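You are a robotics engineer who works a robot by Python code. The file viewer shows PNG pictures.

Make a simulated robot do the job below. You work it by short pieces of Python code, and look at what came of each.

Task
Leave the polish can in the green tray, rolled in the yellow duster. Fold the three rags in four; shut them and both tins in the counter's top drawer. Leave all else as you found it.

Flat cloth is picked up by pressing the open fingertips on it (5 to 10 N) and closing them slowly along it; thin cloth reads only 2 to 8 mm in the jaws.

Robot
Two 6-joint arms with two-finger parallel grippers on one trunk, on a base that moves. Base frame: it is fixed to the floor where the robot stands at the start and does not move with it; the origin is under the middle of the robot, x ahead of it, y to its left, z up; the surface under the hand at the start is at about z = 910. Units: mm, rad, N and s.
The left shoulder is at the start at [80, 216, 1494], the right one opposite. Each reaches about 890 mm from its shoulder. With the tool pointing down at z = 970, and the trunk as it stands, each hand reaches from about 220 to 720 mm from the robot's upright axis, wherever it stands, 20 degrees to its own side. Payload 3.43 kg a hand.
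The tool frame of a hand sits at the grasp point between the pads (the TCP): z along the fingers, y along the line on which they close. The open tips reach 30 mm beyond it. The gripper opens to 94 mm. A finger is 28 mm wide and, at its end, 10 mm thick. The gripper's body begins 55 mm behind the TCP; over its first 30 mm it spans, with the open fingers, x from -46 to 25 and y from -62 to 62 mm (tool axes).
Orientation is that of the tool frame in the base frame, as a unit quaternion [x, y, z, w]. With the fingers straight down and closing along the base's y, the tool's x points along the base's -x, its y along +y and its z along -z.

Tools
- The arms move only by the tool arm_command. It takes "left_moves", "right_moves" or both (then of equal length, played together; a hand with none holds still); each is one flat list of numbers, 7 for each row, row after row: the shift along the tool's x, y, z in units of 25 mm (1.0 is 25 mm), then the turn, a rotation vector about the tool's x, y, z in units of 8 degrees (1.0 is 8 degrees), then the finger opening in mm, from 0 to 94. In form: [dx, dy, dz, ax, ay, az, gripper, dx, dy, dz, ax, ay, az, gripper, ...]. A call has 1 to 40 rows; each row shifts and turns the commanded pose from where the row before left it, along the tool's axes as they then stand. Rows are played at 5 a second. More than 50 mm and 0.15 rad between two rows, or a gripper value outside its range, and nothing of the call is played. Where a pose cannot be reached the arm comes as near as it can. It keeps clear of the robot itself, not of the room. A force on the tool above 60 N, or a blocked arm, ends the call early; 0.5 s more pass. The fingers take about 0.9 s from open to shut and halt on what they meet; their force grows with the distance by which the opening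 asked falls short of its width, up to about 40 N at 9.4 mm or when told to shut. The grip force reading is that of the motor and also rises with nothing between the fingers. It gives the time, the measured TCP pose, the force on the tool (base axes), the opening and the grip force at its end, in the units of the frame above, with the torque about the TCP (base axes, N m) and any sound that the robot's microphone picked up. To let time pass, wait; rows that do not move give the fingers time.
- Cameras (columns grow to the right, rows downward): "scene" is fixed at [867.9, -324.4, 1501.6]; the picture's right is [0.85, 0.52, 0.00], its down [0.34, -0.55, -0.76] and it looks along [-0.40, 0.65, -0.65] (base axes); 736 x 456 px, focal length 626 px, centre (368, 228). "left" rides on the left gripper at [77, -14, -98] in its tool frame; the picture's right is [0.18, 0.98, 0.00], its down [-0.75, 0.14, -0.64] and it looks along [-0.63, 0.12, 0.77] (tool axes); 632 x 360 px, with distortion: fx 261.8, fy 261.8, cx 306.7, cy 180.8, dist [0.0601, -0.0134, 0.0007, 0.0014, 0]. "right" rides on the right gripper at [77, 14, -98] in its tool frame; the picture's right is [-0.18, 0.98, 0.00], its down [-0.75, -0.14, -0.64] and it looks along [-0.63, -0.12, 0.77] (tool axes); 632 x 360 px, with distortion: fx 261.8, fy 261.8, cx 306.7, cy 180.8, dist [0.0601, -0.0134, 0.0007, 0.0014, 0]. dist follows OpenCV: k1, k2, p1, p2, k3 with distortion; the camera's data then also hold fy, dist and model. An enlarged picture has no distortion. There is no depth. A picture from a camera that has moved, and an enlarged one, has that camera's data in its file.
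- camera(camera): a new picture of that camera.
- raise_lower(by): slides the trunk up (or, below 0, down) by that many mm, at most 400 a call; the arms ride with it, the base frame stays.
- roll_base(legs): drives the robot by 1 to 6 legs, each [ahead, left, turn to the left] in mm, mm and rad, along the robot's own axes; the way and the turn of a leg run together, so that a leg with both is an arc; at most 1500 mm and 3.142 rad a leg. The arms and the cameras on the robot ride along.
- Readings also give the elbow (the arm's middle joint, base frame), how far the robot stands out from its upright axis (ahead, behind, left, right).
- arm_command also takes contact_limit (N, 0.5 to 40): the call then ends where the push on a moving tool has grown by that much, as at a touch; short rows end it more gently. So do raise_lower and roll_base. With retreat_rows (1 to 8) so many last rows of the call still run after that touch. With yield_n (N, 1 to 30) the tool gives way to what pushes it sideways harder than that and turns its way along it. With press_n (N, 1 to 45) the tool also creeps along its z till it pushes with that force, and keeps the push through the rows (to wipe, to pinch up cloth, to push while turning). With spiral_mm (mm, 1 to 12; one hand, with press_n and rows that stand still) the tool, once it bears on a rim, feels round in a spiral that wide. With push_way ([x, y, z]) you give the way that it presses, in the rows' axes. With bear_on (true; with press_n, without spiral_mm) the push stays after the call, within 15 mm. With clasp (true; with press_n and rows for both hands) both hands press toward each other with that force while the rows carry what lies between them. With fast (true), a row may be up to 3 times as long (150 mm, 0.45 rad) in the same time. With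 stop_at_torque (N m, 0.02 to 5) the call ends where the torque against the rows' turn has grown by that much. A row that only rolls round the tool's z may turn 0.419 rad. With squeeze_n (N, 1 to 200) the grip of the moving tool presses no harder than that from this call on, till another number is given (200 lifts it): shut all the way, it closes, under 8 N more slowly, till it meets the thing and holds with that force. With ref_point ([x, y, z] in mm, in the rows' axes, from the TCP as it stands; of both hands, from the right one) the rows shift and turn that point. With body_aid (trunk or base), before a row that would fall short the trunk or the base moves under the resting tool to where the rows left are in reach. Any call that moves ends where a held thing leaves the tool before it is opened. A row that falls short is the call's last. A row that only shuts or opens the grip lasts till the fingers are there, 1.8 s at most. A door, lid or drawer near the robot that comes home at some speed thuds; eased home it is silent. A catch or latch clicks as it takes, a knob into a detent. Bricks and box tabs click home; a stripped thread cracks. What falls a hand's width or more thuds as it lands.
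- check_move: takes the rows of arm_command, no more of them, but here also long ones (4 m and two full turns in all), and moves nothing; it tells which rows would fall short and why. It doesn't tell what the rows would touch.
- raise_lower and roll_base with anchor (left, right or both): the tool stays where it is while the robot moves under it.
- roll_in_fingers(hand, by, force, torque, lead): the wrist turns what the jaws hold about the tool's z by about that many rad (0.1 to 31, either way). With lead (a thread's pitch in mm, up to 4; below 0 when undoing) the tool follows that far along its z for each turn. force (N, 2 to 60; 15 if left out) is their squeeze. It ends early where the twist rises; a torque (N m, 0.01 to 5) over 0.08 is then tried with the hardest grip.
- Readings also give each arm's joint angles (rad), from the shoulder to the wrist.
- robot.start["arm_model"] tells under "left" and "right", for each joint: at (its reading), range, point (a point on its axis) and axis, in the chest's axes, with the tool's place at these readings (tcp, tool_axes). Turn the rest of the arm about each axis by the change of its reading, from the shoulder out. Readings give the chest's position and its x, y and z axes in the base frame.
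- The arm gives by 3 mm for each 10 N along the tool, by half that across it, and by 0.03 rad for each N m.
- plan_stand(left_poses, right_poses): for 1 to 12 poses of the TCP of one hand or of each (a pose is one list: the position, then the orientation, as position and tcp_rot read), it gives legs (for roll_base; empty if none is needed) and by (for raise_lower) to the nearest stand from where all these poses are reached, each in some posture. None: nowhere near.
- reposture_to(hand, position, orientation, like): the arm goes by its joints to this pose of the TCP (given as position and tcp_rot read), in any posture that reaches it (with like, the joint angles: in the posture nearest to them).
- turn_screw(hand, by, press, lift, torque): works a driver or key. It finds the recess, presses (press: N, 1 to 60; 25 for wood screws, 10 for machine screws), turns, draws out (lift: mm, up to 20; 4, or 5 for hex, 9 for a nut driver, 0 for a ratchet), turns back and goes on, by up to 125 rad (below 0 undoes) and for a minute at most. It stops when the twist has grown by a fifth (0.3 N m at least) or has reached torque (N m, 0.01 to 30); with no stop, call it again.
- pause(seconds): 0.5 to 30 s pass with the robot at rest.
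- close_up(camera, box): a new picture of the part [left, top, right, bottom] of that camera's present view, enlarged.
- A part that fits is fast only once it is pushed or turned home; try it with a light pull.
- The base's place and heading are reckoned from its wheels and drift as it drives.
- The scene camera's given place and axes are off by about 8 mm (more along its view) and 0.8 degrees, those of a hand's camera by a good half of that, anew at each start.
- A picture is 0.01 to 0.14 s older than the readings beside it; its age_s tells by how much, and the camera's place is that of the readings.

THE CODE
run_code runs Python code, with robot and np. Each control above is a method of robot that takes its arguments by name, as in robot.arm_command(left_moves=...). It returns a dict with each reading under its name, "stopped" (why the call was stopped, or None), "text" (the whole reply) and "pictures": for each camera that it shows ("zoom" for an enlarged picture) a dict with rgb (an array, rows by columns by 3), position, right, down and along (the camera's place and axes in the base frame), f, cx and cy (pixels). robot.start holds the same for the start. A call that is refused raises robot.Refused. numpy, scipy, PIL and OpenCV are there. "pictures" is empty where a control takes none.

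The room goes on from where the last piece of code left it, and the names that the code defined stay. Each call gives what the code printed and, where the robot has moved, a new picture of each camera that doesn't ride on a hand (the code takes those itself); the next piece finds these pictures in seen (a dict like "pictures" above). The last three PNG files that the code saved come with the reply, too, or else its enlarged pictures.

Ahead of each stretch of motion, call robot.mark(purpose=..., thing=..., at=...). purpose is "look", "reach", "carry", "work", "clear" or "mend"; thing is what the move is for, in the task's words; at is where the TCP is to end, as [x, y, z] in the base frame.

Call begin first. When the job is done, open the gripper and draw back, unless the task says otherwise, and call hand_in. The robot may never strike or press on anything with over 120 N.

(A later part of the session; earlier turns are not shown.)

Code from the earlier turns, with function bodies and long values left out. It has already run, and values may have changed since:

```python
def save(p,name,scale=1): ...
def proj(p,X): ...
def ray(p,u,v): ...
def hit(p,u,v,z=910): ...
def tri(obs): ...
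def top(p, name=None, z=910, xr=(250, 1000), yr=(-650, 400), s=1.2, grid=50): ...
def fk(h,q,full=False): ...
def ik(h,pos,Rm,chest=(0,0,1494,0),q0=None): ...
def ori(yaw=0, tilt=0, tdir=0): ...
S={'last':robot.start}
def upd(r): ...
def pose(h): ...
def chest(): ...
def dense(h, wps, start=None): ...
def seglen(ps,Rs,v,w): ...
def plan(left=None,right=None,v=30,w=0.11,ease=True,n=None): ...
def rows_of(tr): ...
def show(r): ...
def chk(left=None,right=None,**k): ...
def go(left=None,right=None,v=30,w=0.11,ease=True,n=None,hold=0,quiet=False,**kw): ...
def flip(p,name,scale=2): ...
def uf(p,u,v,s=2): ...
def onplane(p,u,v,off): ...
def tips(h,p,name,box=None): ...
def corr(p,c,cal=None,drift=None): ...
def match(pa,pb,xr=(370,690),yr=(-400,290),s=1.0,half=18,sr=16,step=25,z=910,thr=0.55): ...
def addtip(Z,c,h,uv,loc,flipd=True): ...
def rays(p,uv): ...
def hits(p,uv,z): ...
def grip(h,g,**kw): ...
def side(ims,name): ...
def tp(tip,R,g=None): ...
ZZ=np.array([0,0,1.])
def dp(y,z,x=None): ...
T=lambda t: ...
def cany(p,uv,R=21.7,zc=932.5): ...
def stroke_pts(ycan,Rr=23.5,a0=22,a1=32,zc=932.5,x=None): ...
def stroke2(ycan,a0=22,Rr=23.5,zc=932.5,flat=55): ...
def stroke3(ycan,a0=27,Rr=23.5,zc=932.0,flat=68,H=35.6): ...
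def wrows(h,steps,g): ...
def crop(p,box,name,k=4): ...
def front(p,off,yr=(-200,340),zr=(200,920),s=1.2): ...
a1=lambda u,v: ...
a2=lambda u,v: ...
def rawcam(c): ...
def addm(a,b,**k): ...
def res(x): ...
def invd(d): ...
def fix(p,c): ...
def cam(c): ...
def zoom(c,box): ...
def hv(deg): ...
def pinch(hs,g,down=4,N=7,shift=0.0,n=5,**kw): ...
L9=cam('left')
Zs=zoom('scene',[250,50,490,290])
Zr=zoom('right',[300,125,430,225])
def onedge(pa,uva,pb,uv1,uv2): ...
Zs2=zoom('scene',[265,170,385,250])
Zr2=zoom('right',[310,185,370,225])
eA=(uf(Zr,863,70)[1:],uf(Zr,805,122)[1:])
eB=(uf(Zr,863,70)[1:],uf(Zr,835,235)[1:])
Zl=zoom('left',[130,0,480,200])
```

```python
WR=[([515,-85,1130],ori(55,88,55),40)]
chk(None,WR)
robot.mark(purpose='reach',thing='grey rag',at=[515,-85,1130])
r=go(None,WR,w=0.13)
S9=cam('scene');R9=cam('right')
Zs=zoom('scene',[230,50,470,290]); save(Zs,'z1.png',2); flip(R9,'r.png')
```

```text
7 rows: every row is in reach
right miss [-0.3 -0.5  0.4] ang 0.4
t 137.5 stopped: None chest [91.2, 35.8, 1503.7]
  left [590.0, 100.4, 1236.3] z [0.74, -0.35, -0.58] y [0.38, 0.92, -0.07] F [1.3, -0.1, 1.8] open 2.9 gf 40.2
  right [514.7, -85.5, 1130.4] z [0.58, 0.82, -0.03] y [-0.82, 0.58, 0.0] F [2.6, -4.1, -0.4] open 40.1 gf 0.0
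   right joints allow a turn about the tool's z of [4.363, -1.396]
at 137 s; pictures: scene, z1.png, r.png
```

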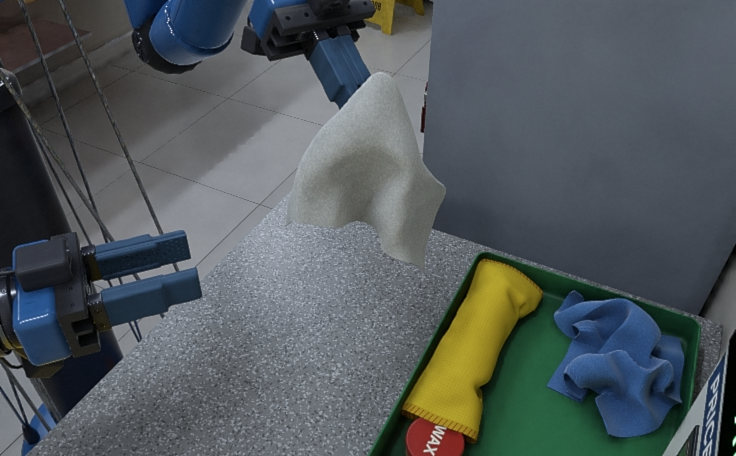

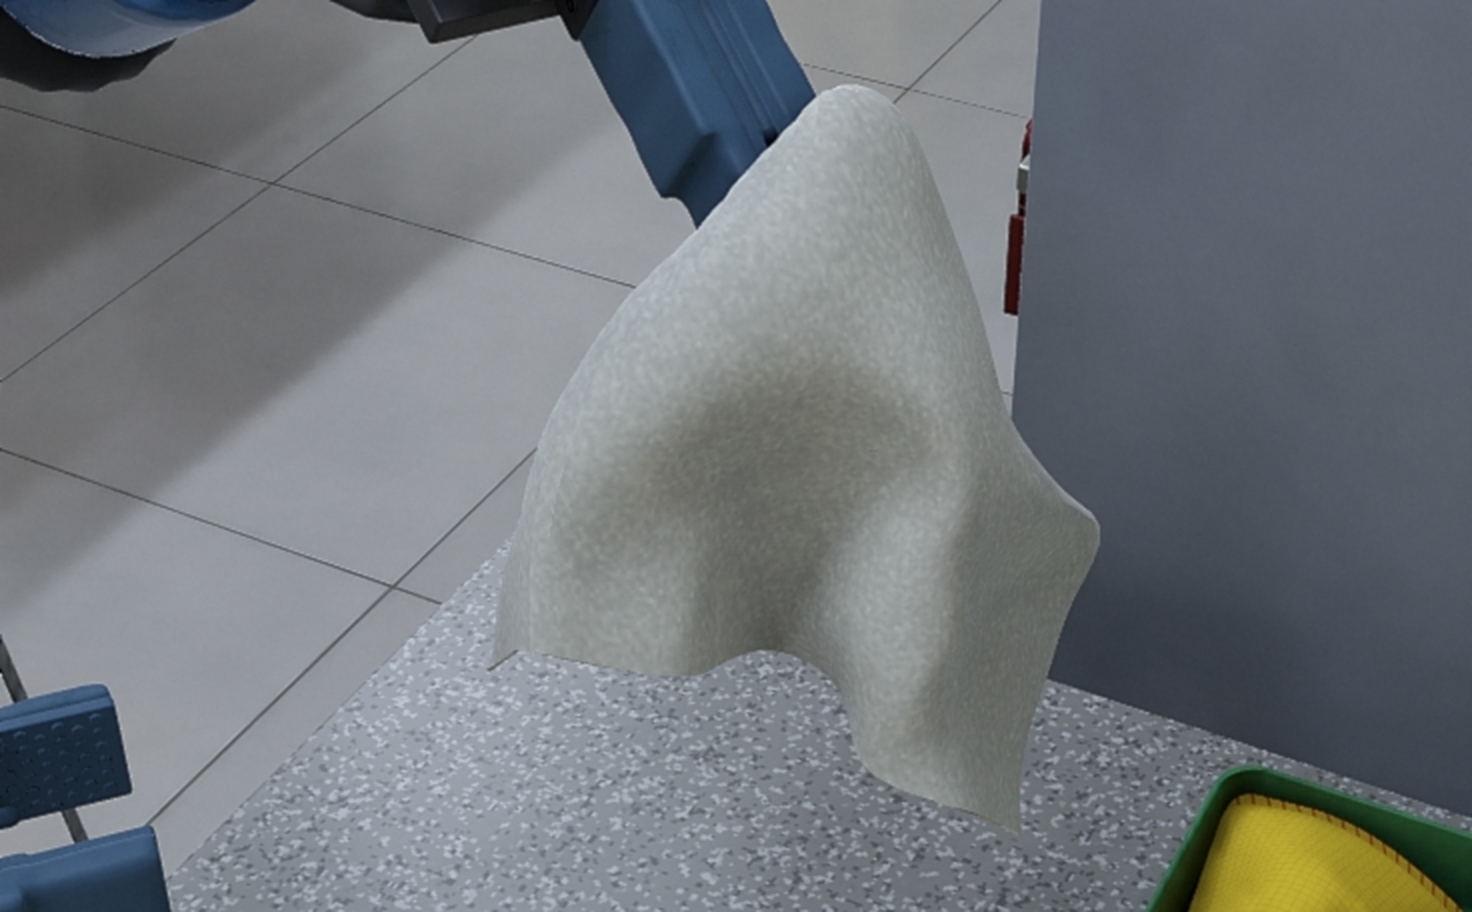

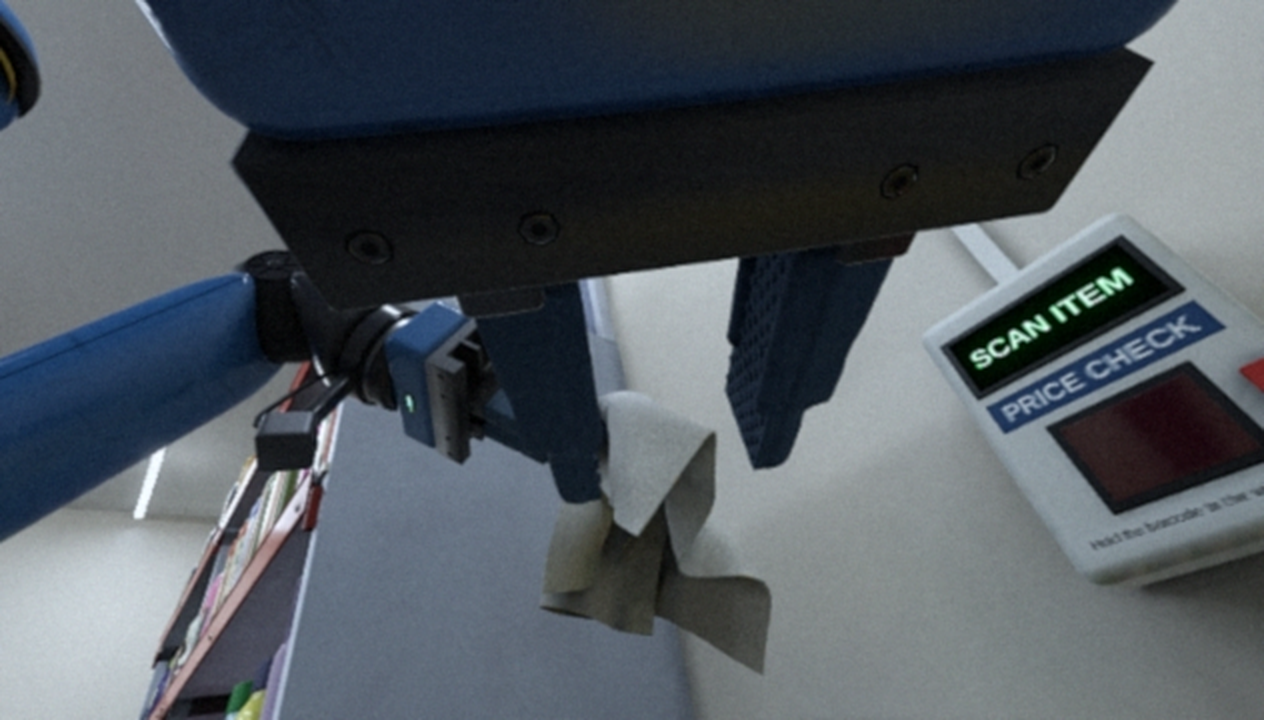

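```python
Zr=zoom('right',[235,15,375,170]); flip(Zr,'z2.png')
print('K2',tri([(Zs,488/2,668/2),uf(R9,636,535)]),'arch',tri([(Zs,516/2,650/2),uf(R9,714,433)]),'C2',tri([(Zs,1020/2,833/2),uf(R9,762,674)]))
```

```text
K2 (array([ 572.1,   14.3, 1134.8]), [0.5052564780004091, 0.5052564780005361]) arch (array([ 605.7,  -13.5, 1174.2]), [1.7370488000850381, 1.7370488000847817]) C2 (array([ 686.2,   74.6, 1087.9]), [0.5167218956050562, 0.5167218956049144])
at 137 s; pictures: z2.png
```

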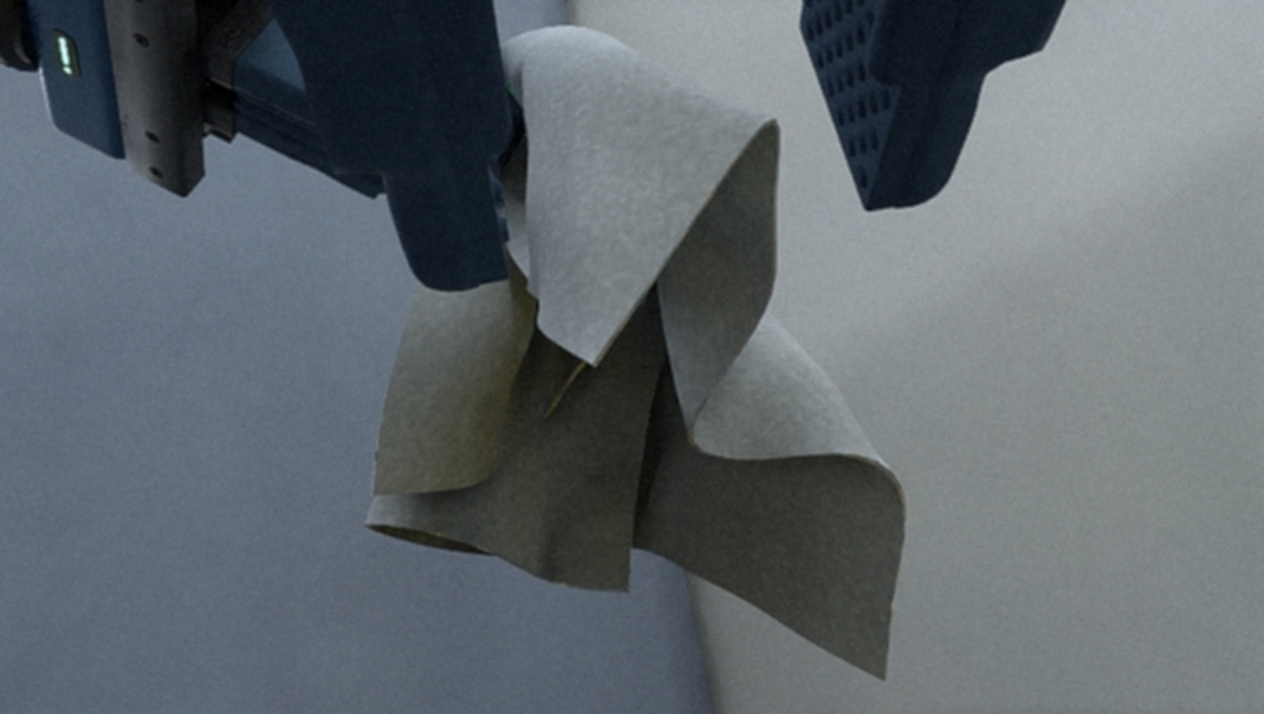

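```python
K2=np.array([572.1,14.3,1134.8])
q=proj(Zl,K2)[0]; print('K2 in Zl (flipped x2)',(632-q[0])*2,(357-q[1])*2)
eL=(uf(Zl,700,480)[1:],uf(Zl,880,705)[1:])
for uv in [(540,322),(532,280),(528,200),(595,365)]:
    print(uv,onedge(Zr,uf(Zr,*uv)[1:],Zl,*eL))
print('other corners guess', 'K',tri([uf(Zr,375,494),uf(Zl,500,790)]))
print(R9['position'])
```

```text
K2 in Zl (flipped x2) 1122.8767439167805 1006.3667675214488
(540, 322) [ 577.9   34.9 1151.2]
(532, 280) [ 599.4   65.3 1176. ]
(528, 200) [ 680.3  172.7 1263.6]
(595, 365) [ 572.2   12.7 1133.2]
other corners guess K (array([ 579.6,  104.1, 1147.1]), [6.7957597187174565, 6.7957597187174565])
[ 438.6 -159.2 1058.4]
at 137 s; pictures: none, as the robot has not moved
```

```python
def unit(v): v=np.array(v,float); return v/np.linalg.norm(v)
def frame(z,negx):
    z=unit(z); x=-(np.array(negx,float)-z*(np.array(negx,float)@z)); x=unit(x); return np.array([x,np.cross(z,x),z]).T
e1=unit([33,-28,39]); e2=unit([6,21,16]); 
RG=frame(e2+0.12*e1,e1); print(np.round(RG.T,2))
TG=K2+RG[:,2]*26-RG[:,0]*10
WR=[tp(TG-RG[:,2]*55,RG,36)]
chk(None,WR); print(ik('right',tp(TG,RG)[0],RG,chest(),S['last']['right_joint angles']))
print('cam',tp(TG-RG[:,2]*55,RG)[0]+RG@[77,14,-98],'wrist',TG-RG[:,2]*290)
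```

```text
[[-0.5  0.7 -0.5]
 [-0.8 -0.2  0.6]
 [ 0.3  0.7  0.7]]
13 rows: every row is in reach
(array([-0.1,  0.1,  0. ,  1.2,  2.4, -1.5, -1.3]), 1.9201263336536957e-11, array([ 233.7, -172.7, 1145.3]))
cam [ 482.2  -52.2 1005.1] wrist [ 502.6 -177.6  967. ]
at 137 s; pictures: scene
```

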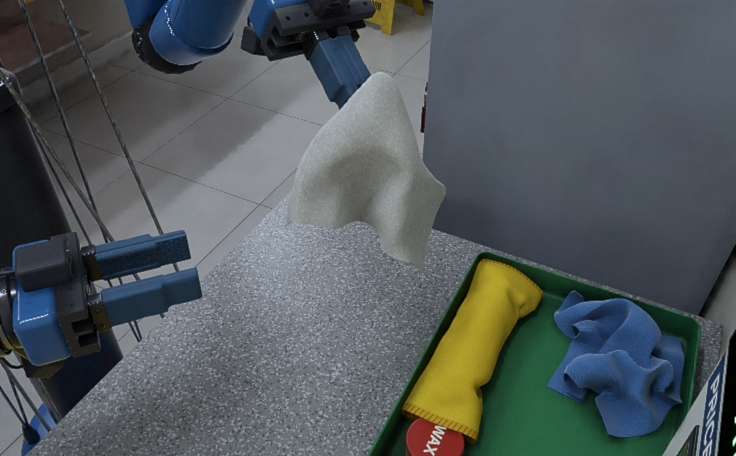

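```python
T_,R_=pose('left')
TG=K2+RG[:,2]*26-RG[:,0]*10+ZZ*60
WL=[(T_+ZZ*60,R_)]; WR=[tp(TG-RG[:,2]*60,RG,36)]
r=chk(WL,WR)
if 'every row' in r['text']:
    robot.mark(purpose='reach',thing='grey rag',at=list(map(float,tp(TG,RG)[0])))
    r=go(WL,WR,w=0.12,hold=2)
    S9=cam('scene');R9=cam('right')
    Zs=zoom('scene',[200,30,440,270]); save(Zs,'z1.png',2); Zr=zoom('right',[220,40,400,190]); flip(Zr,'z2.png')
```

```text
13 rows: every row is in reach
left miss [ 0.1 -0.5  0. ] ang 0.0
right miss [-0.5  0.8 -0.6] ang 0.5
t 140.4 stopped: None chest [91.2, 35.8, 1503.7]
  left [590.1, 99.9, 1296.3] z [0.74, -0.35, -0.58] y [0.38, 0.92, -0.07] F [1.1, 0.6, -0.5] open 2.9 gf 40.4
  right [558.6, -36.6, 1157.4] z [0.28, 0.71, 0.65] y [-0.81, -0.19, 0.56] F [4.1, -3.8, 0.2] open 37.1 gf 0.1
   left_mean force [0.9, 0.6, -0.45]
   right_mean force [4.11, -3.96, 0.53]
   left joints allow a turn about the tool's z of [2.967, -2.967]
   right joints allow a turn about the tool's z of [4.189, -1.745]
at 140 s; pictures: scene, z1.png, z2.png
```

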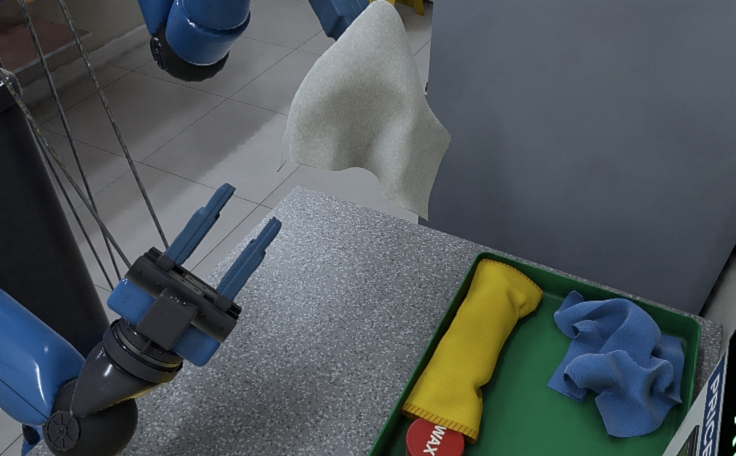

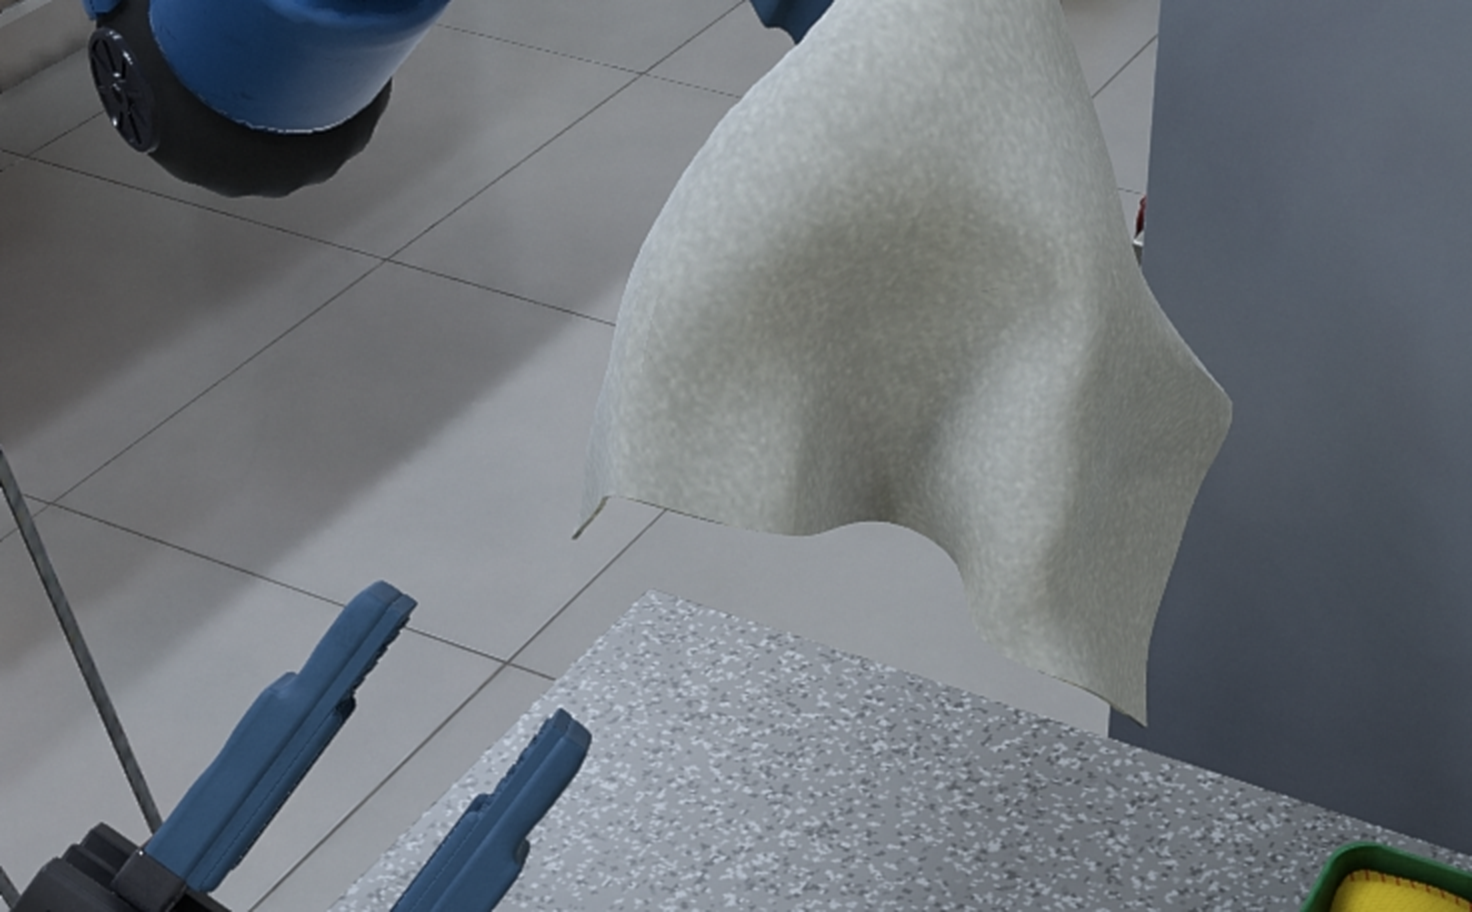

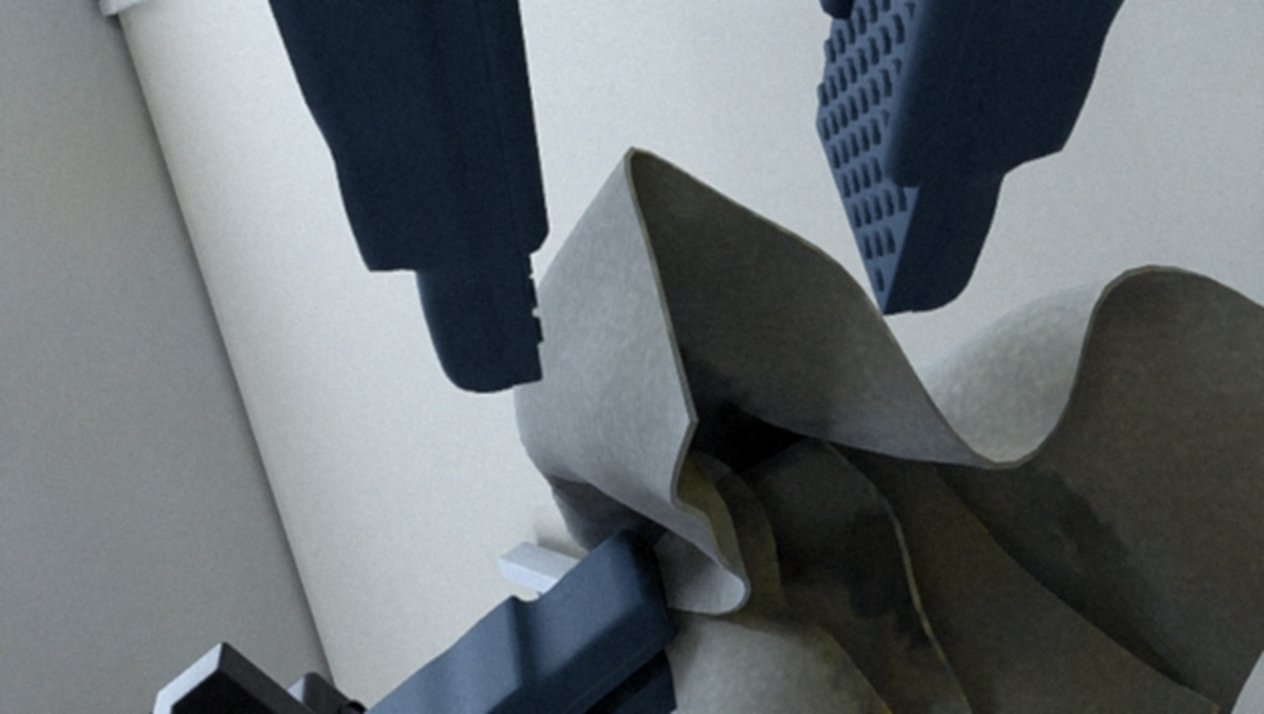

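```python
K2,e=tri([(Zs,574/2,539/2),uf(Zr,695,420)]); print(K2,e)
T_,R_=pose('right'); print('in tool',R_.T@(K2-T_))
TG=K2+RG[:,2]*26-RG[:,0]*11+RG[:,1]*2
r=go(None,[tp(TG,RG,36)],v=15)
Zr=zoom('right',[220,40,400,190]); flip(Zr,'z1.png')
grip('right',0)
Zs=zoom('scene',[200,30,440,270]); save(Zs,'z3.png',2); Zr=zoom('right',[220,40,400,190]); flip(Zr,'z2.png')
```

```text
[ 572.    13.  1195.8] [0.5002390118648736, 0.500239011864807]
in tool [ 7.1  1.1 63.7]
right miss [ 0.3 -0.1  0.7] ang 0.3
t 142.1 stopped: None chest [91.3, 35.9, 1503.7]
  left [590.2, 100.0, 1296.2] z [0.74, -0.35, -0.58] y [0.38, 0.92, -0.07] F [1.2, 0.6, -0.6] open 2.9 gf 39.7
  right [575.2, 2.2, 1200.6] z [0.28, 0.7, 0.66] y [-0.81, -0.19, 0.55] F [3.6, -4.5, 0.1] open 37.1 gf 0.1
   right joints allow a turn about the tool's z of [4.189, -1.745]
t 143.2 stopped: None chest [91.2, 35.9, 1503.7]
  left [590.1, 100.0, 1296.2] z [0.74, -0.35, -0.58] y [0.38, 0.92, -0.07] F [1.2, 0.6, -0.6] open 2.9 gf 40.0
  right [575.5, 2.1, 1200.9] z [0.28, 0.7, 0.66] y [-0.81, -0.19, 0.55] F [3.3, -2.7, 1.1] open 6.0 gf 39.8
   left_mean force [1.22, 0.64, -0.55]
   right_mean force [2.66, -3.0, 0.83]
   right joints allow a turn about the tool's z of [4.189, -1.745]
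at 144 s; pictures: scene, z1.png, z3.png, z2.png
```

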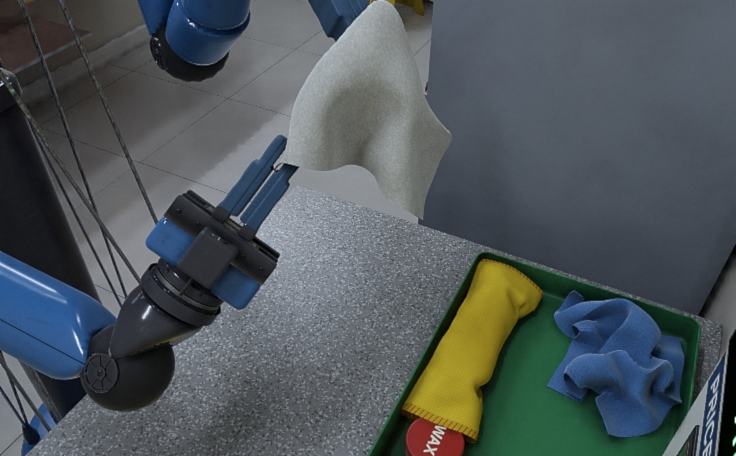

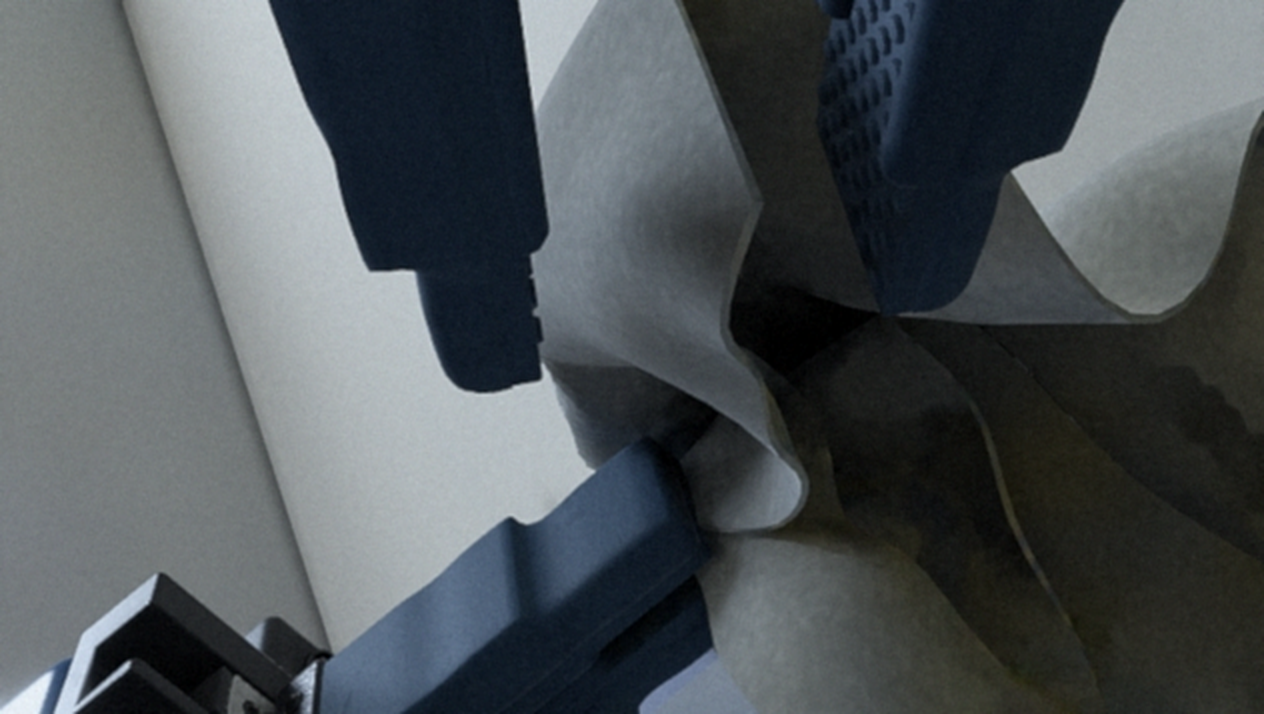

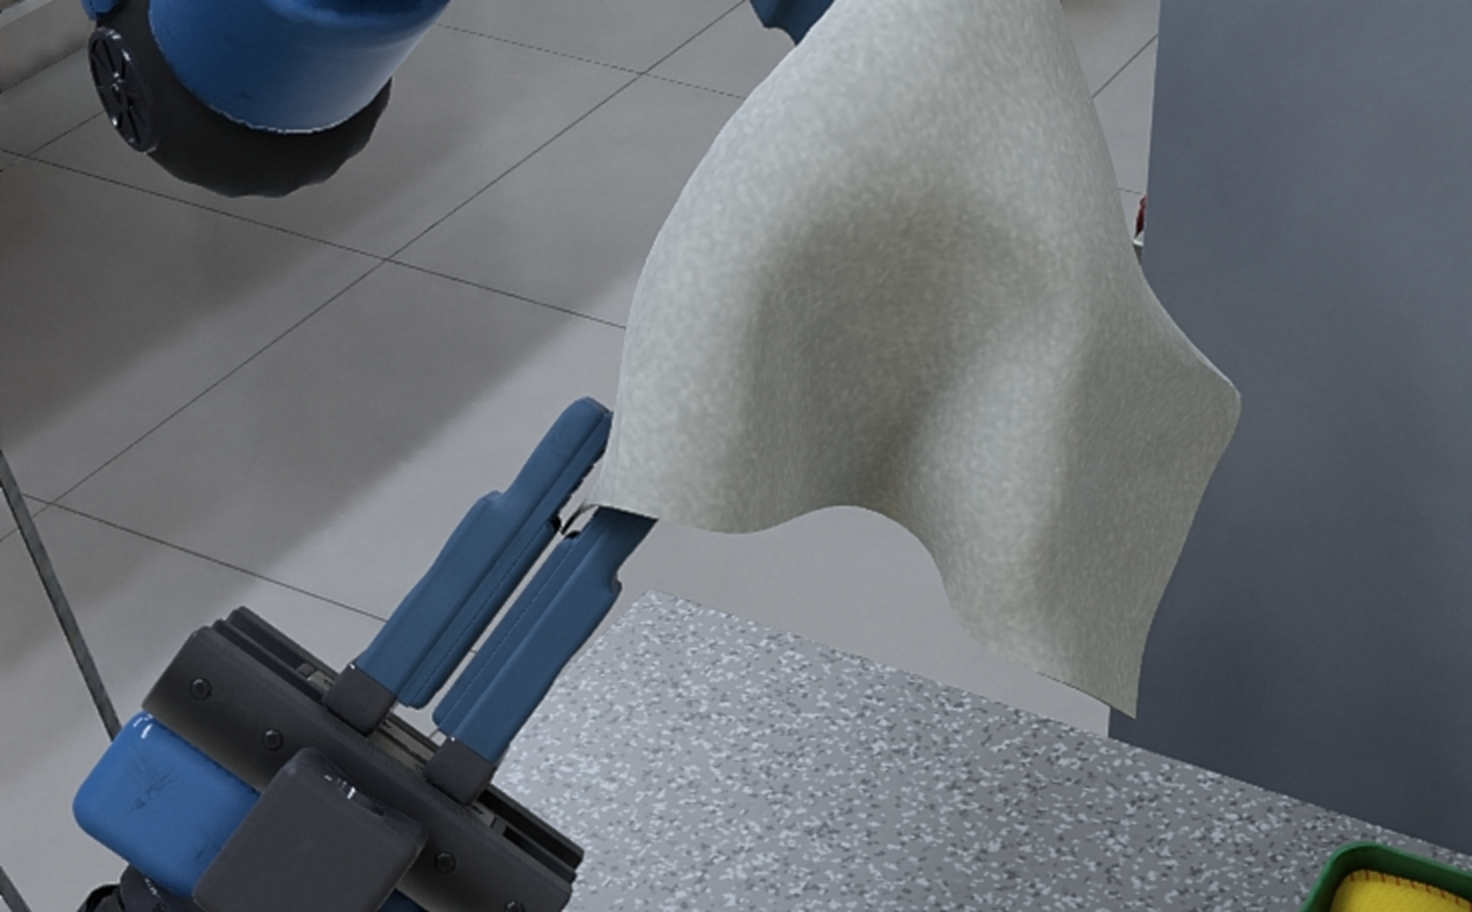

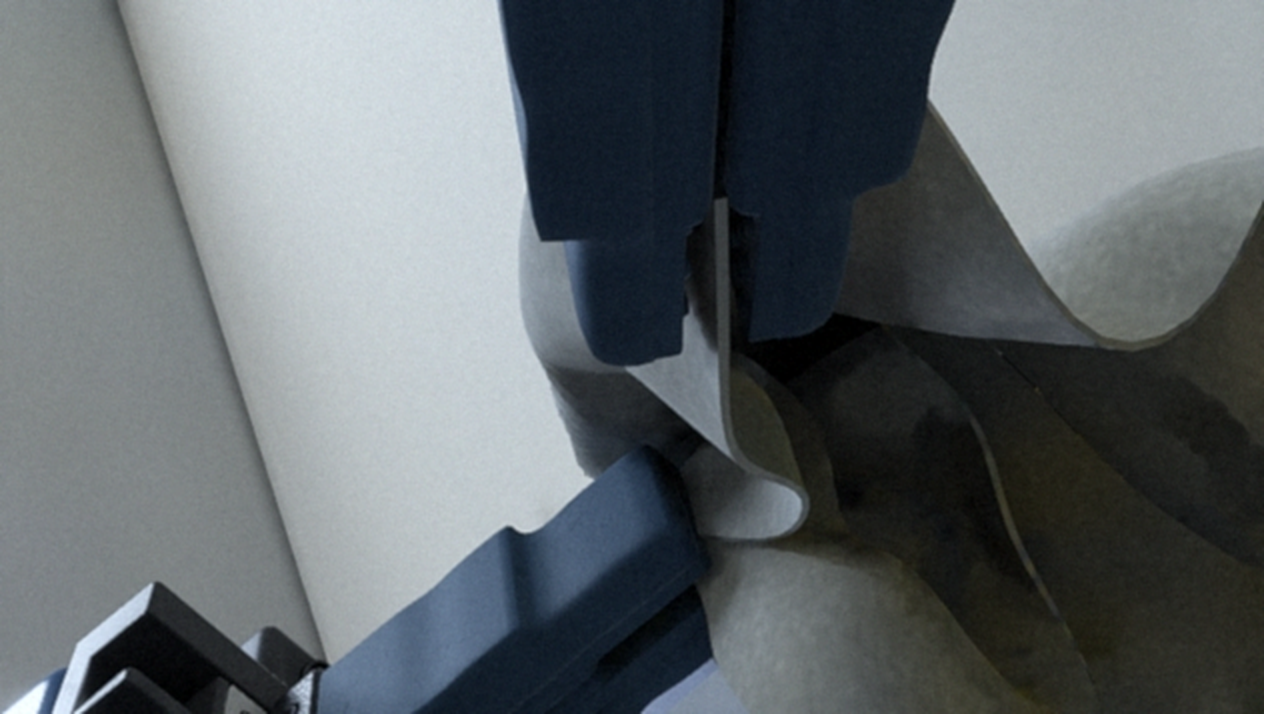

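```python
T_,R_=pose('left')
RH=ori(85,50,25); print(np.round(RH.T,2))
TR,RR=pose('right')
Rm=frame([0.7,0.7,0.0],[0.2,-0.2,1.0])
WR=[(TR+[-10,-10,10],Rm),([535,-20,1235],RH)]
WL=[(T_-R_[:,2]*60+[0,40,-10],R_,34),([490,215,1135],ori(-50,80,-50),36)]
r=chk(WL,WR,w=0.13)
```

```text
[[ 0.1 -0.9 -0.4]
 [-0.7  0.2 -0.7]
 [ 0.7  0.3 -0.6]]
21 rows: left hand would fall short: row 4, 5, 6, 7, 8, 9, 10, 11, 12 (row 4: joint 3 at its end (1 is at the shoulder); short by 6.0 mm and 0.0 rad; the last pose is in reach with the trunk moved by -150.0 mm; with body_aid the robot looks for a place from which the rows are in reach)
at 144 s; pictures: scene
```

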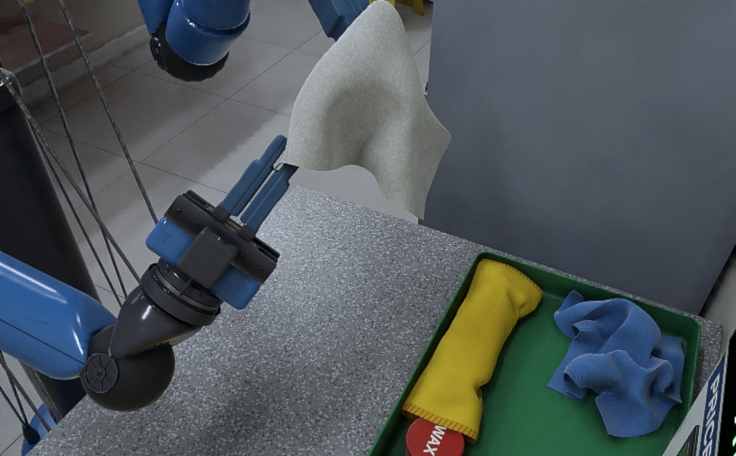

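```python
WL=[(T_+[-15,70,-25],ori(-25,62,-30),34),([495,215,1135],ori(-50,80,-50),36)]
r=chk(WL,WR,w=0.13)
if 'every row' in r['text']:
    robot.mark(purpose='work',thing='grey rag',at=[535,-20,1235])
    grip('left',30)
    r=go(WL,WR,w=0.13,hold=3)
    S9=cam('scene');L9=cam('left');R9=cam('right')
    save(S9,'s.png',2); flip(L9,'l.png'); flip(R9,'r.png')
```

```text
21 rows: left hand would fall short: row 19, 20, 21 (row 19: the arm would meet the robot's body; short by 8.0 mm and 0.017 rad; the last pose is in reach with the trunk moved by -100.0 mm; with body_aid the robot looks for a place from which the rows are in reach)
at 144 s; pictures: scene
```

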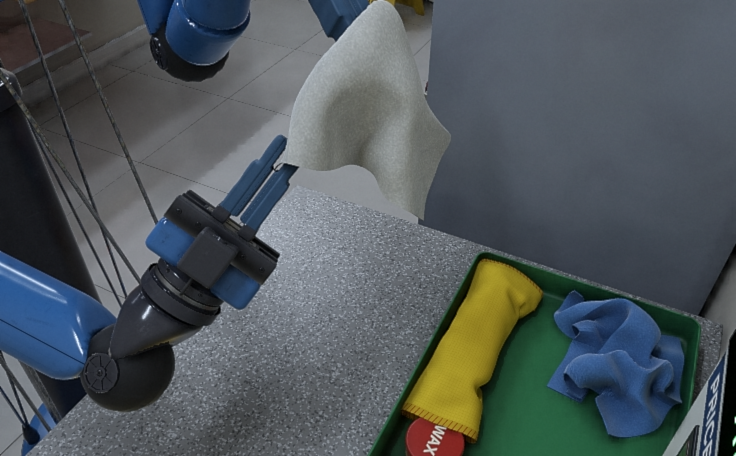

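```python
WR=[(TR+[0,-10,10],Rm),([575,-25,1235],RH)]
WL=[(T_+[-15,70,-25],ori(-25,62,-30),34),([535,190,1130],ori(-52,80,-52),36)]
r=chk(WL,WR,w=0.13)
if 'every row' in r['text']:
    robot.mark(purpose='work',thing='grey rag',at=[575,-25,1235])
    grip('left',30)
    r=go(WL,WR,w=0.13,hold=3)
    S9=cam('scene');L9=cam('left');R9=cam('right')
    save(S9,'s.png',2); flip(L9,'l.png'); flip(R9,'r.png')
```

```text
21 rows: every row is in reach
t 145.2 stopped: None chest [91.3, 35.8, 1503.7]
  left [590.5, 99.9, 1295.9] z [0.74, -0.35, -0.58] y [0.38, 0.92, -0.07] F [1.0, 0.4, -0.1] open 29.9 gf 0.2
  right [575.5, 2.0, 1200.8] z [0.29, 0.7, 0.66] y [-0.81, -0.19, 0.55] F [3.2, -2.7, 1.2] open 6.0 gf 39.6
   left_mean force [1.07, 0.46, -0.24]
   right_mean force [3.3, -2.65, 1.09]
   left joints allow a turn about the tool's z of [2.967, -2.967]
left miss [-0.6  0.7  0.6] ang 0.3
right miss [-1.   0.1 -0.3] ang 0.3
t 150.2 stopped: None chest [91.0, 35.7, 1503.7]
  left [534.4, 190.7, 1130.6] z [0.61, -0.77, -0.17] y [0.78, 0.62, 0.0] F [1.2, 0.7, 1.7] open 35.9 gf 0.0
  right [574.0, -24.9, 1234.7] z [0.7, 0.33, -0.64] y [-0.71, 0.22, -0.67] F [4.0, -1.0, -1.4] open 5.3 gf 40.2
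   left_mean force [0.9, 0.57, 1.99]
   right_mean force [2.7, -1.58, -1.97]
   left joints allow a turn about the tool's z of [1.571, -4.189]
   right joints allow a turn about the tool's z of [4.014, -1.745]
at 151 s; pictures: scene, s.png, l.png, r.png
```

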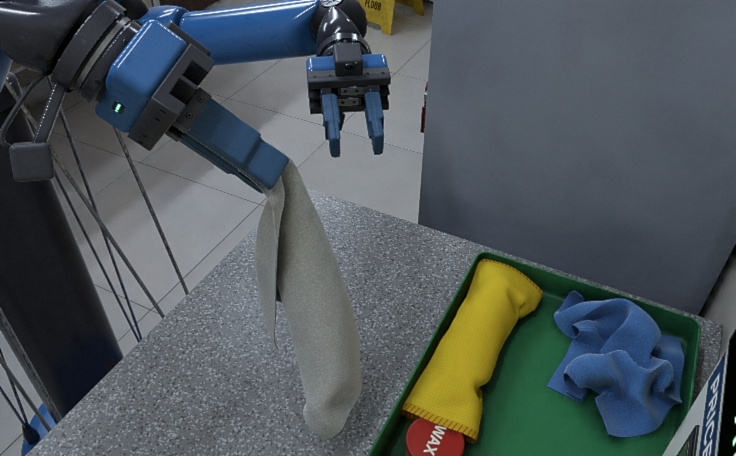

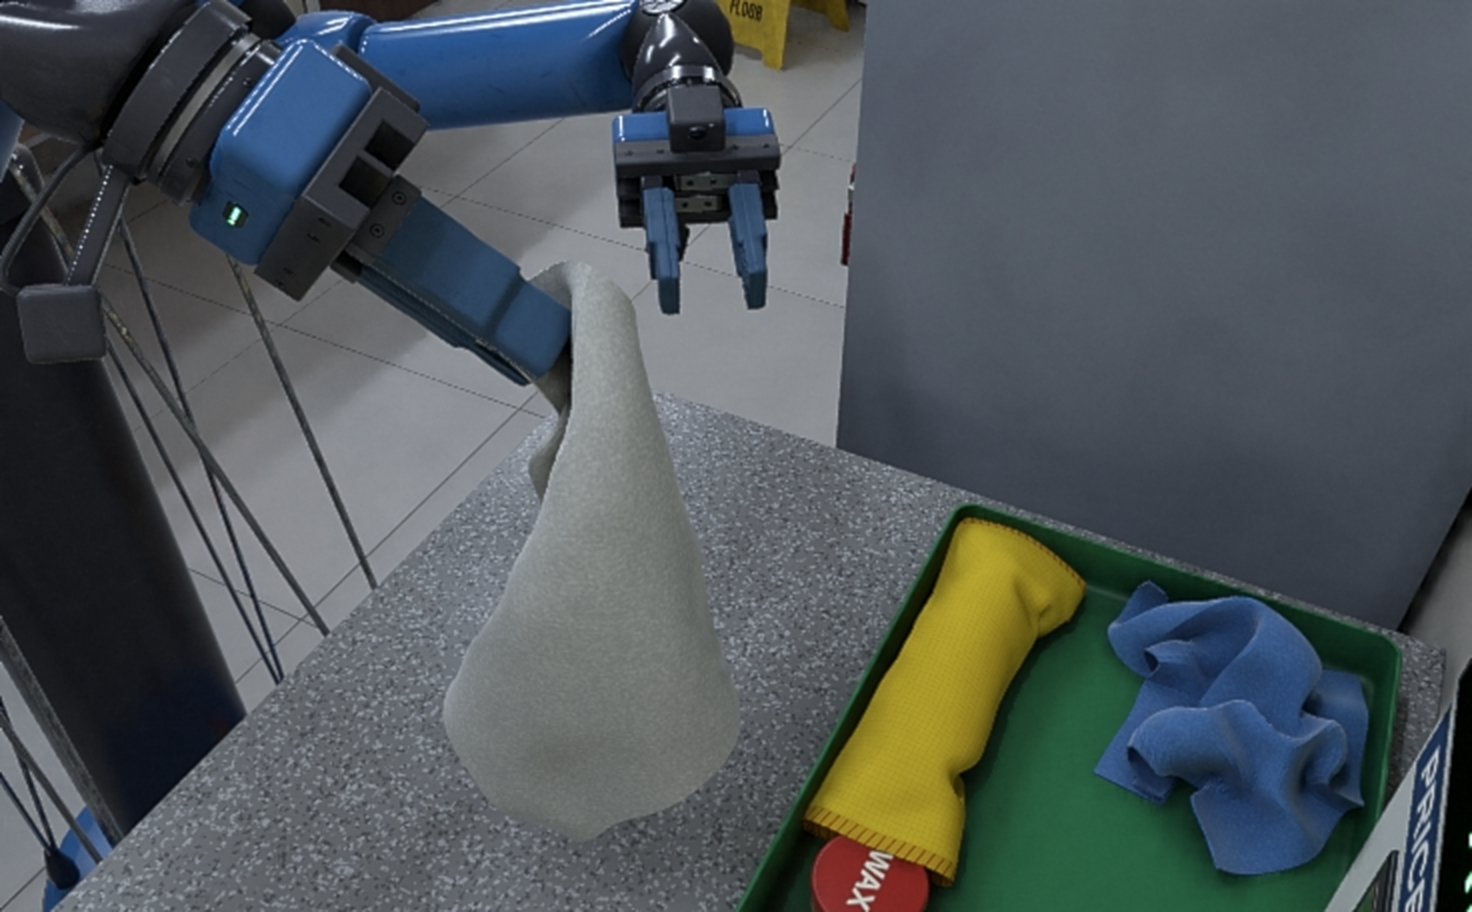

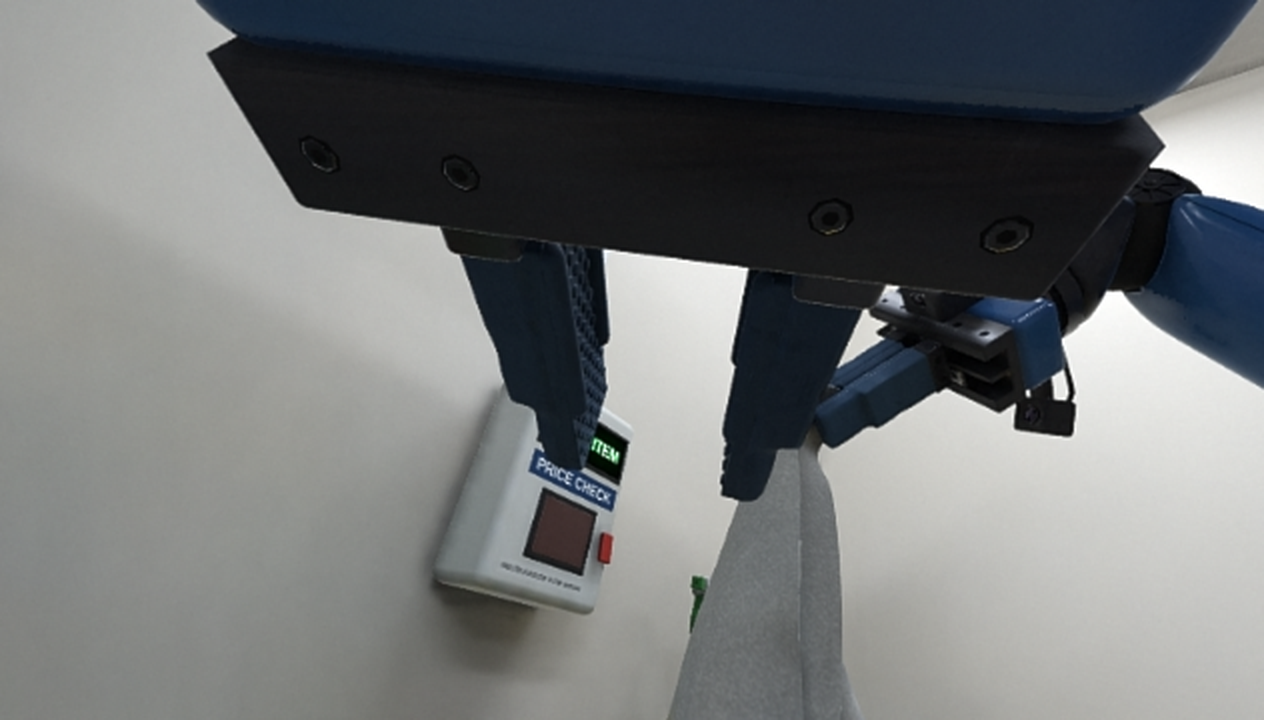

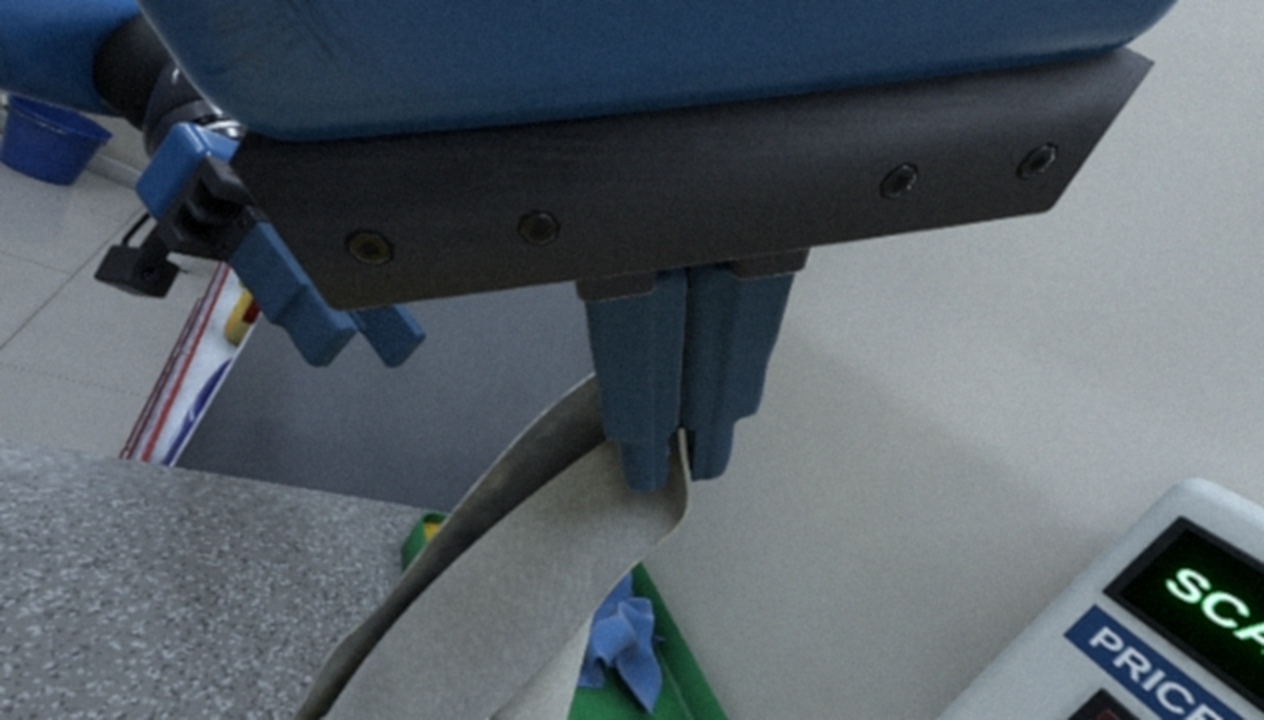

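```python
S9=cam('scene');L9=cam('left');R9=cam('right')
Zs=zoom('scene',[130,110,490,456]); save(Zs,'z1.png',2); flip(L9,'l.png'); flip(R9,'r.png')
print(np.abs(S9['rgb'].astype(int)-cam('scene')['rgb']).max(2).__gt__(40).sum())
```

```text
775
at 156 s; pictures: z1.png, l.png, r.png
```

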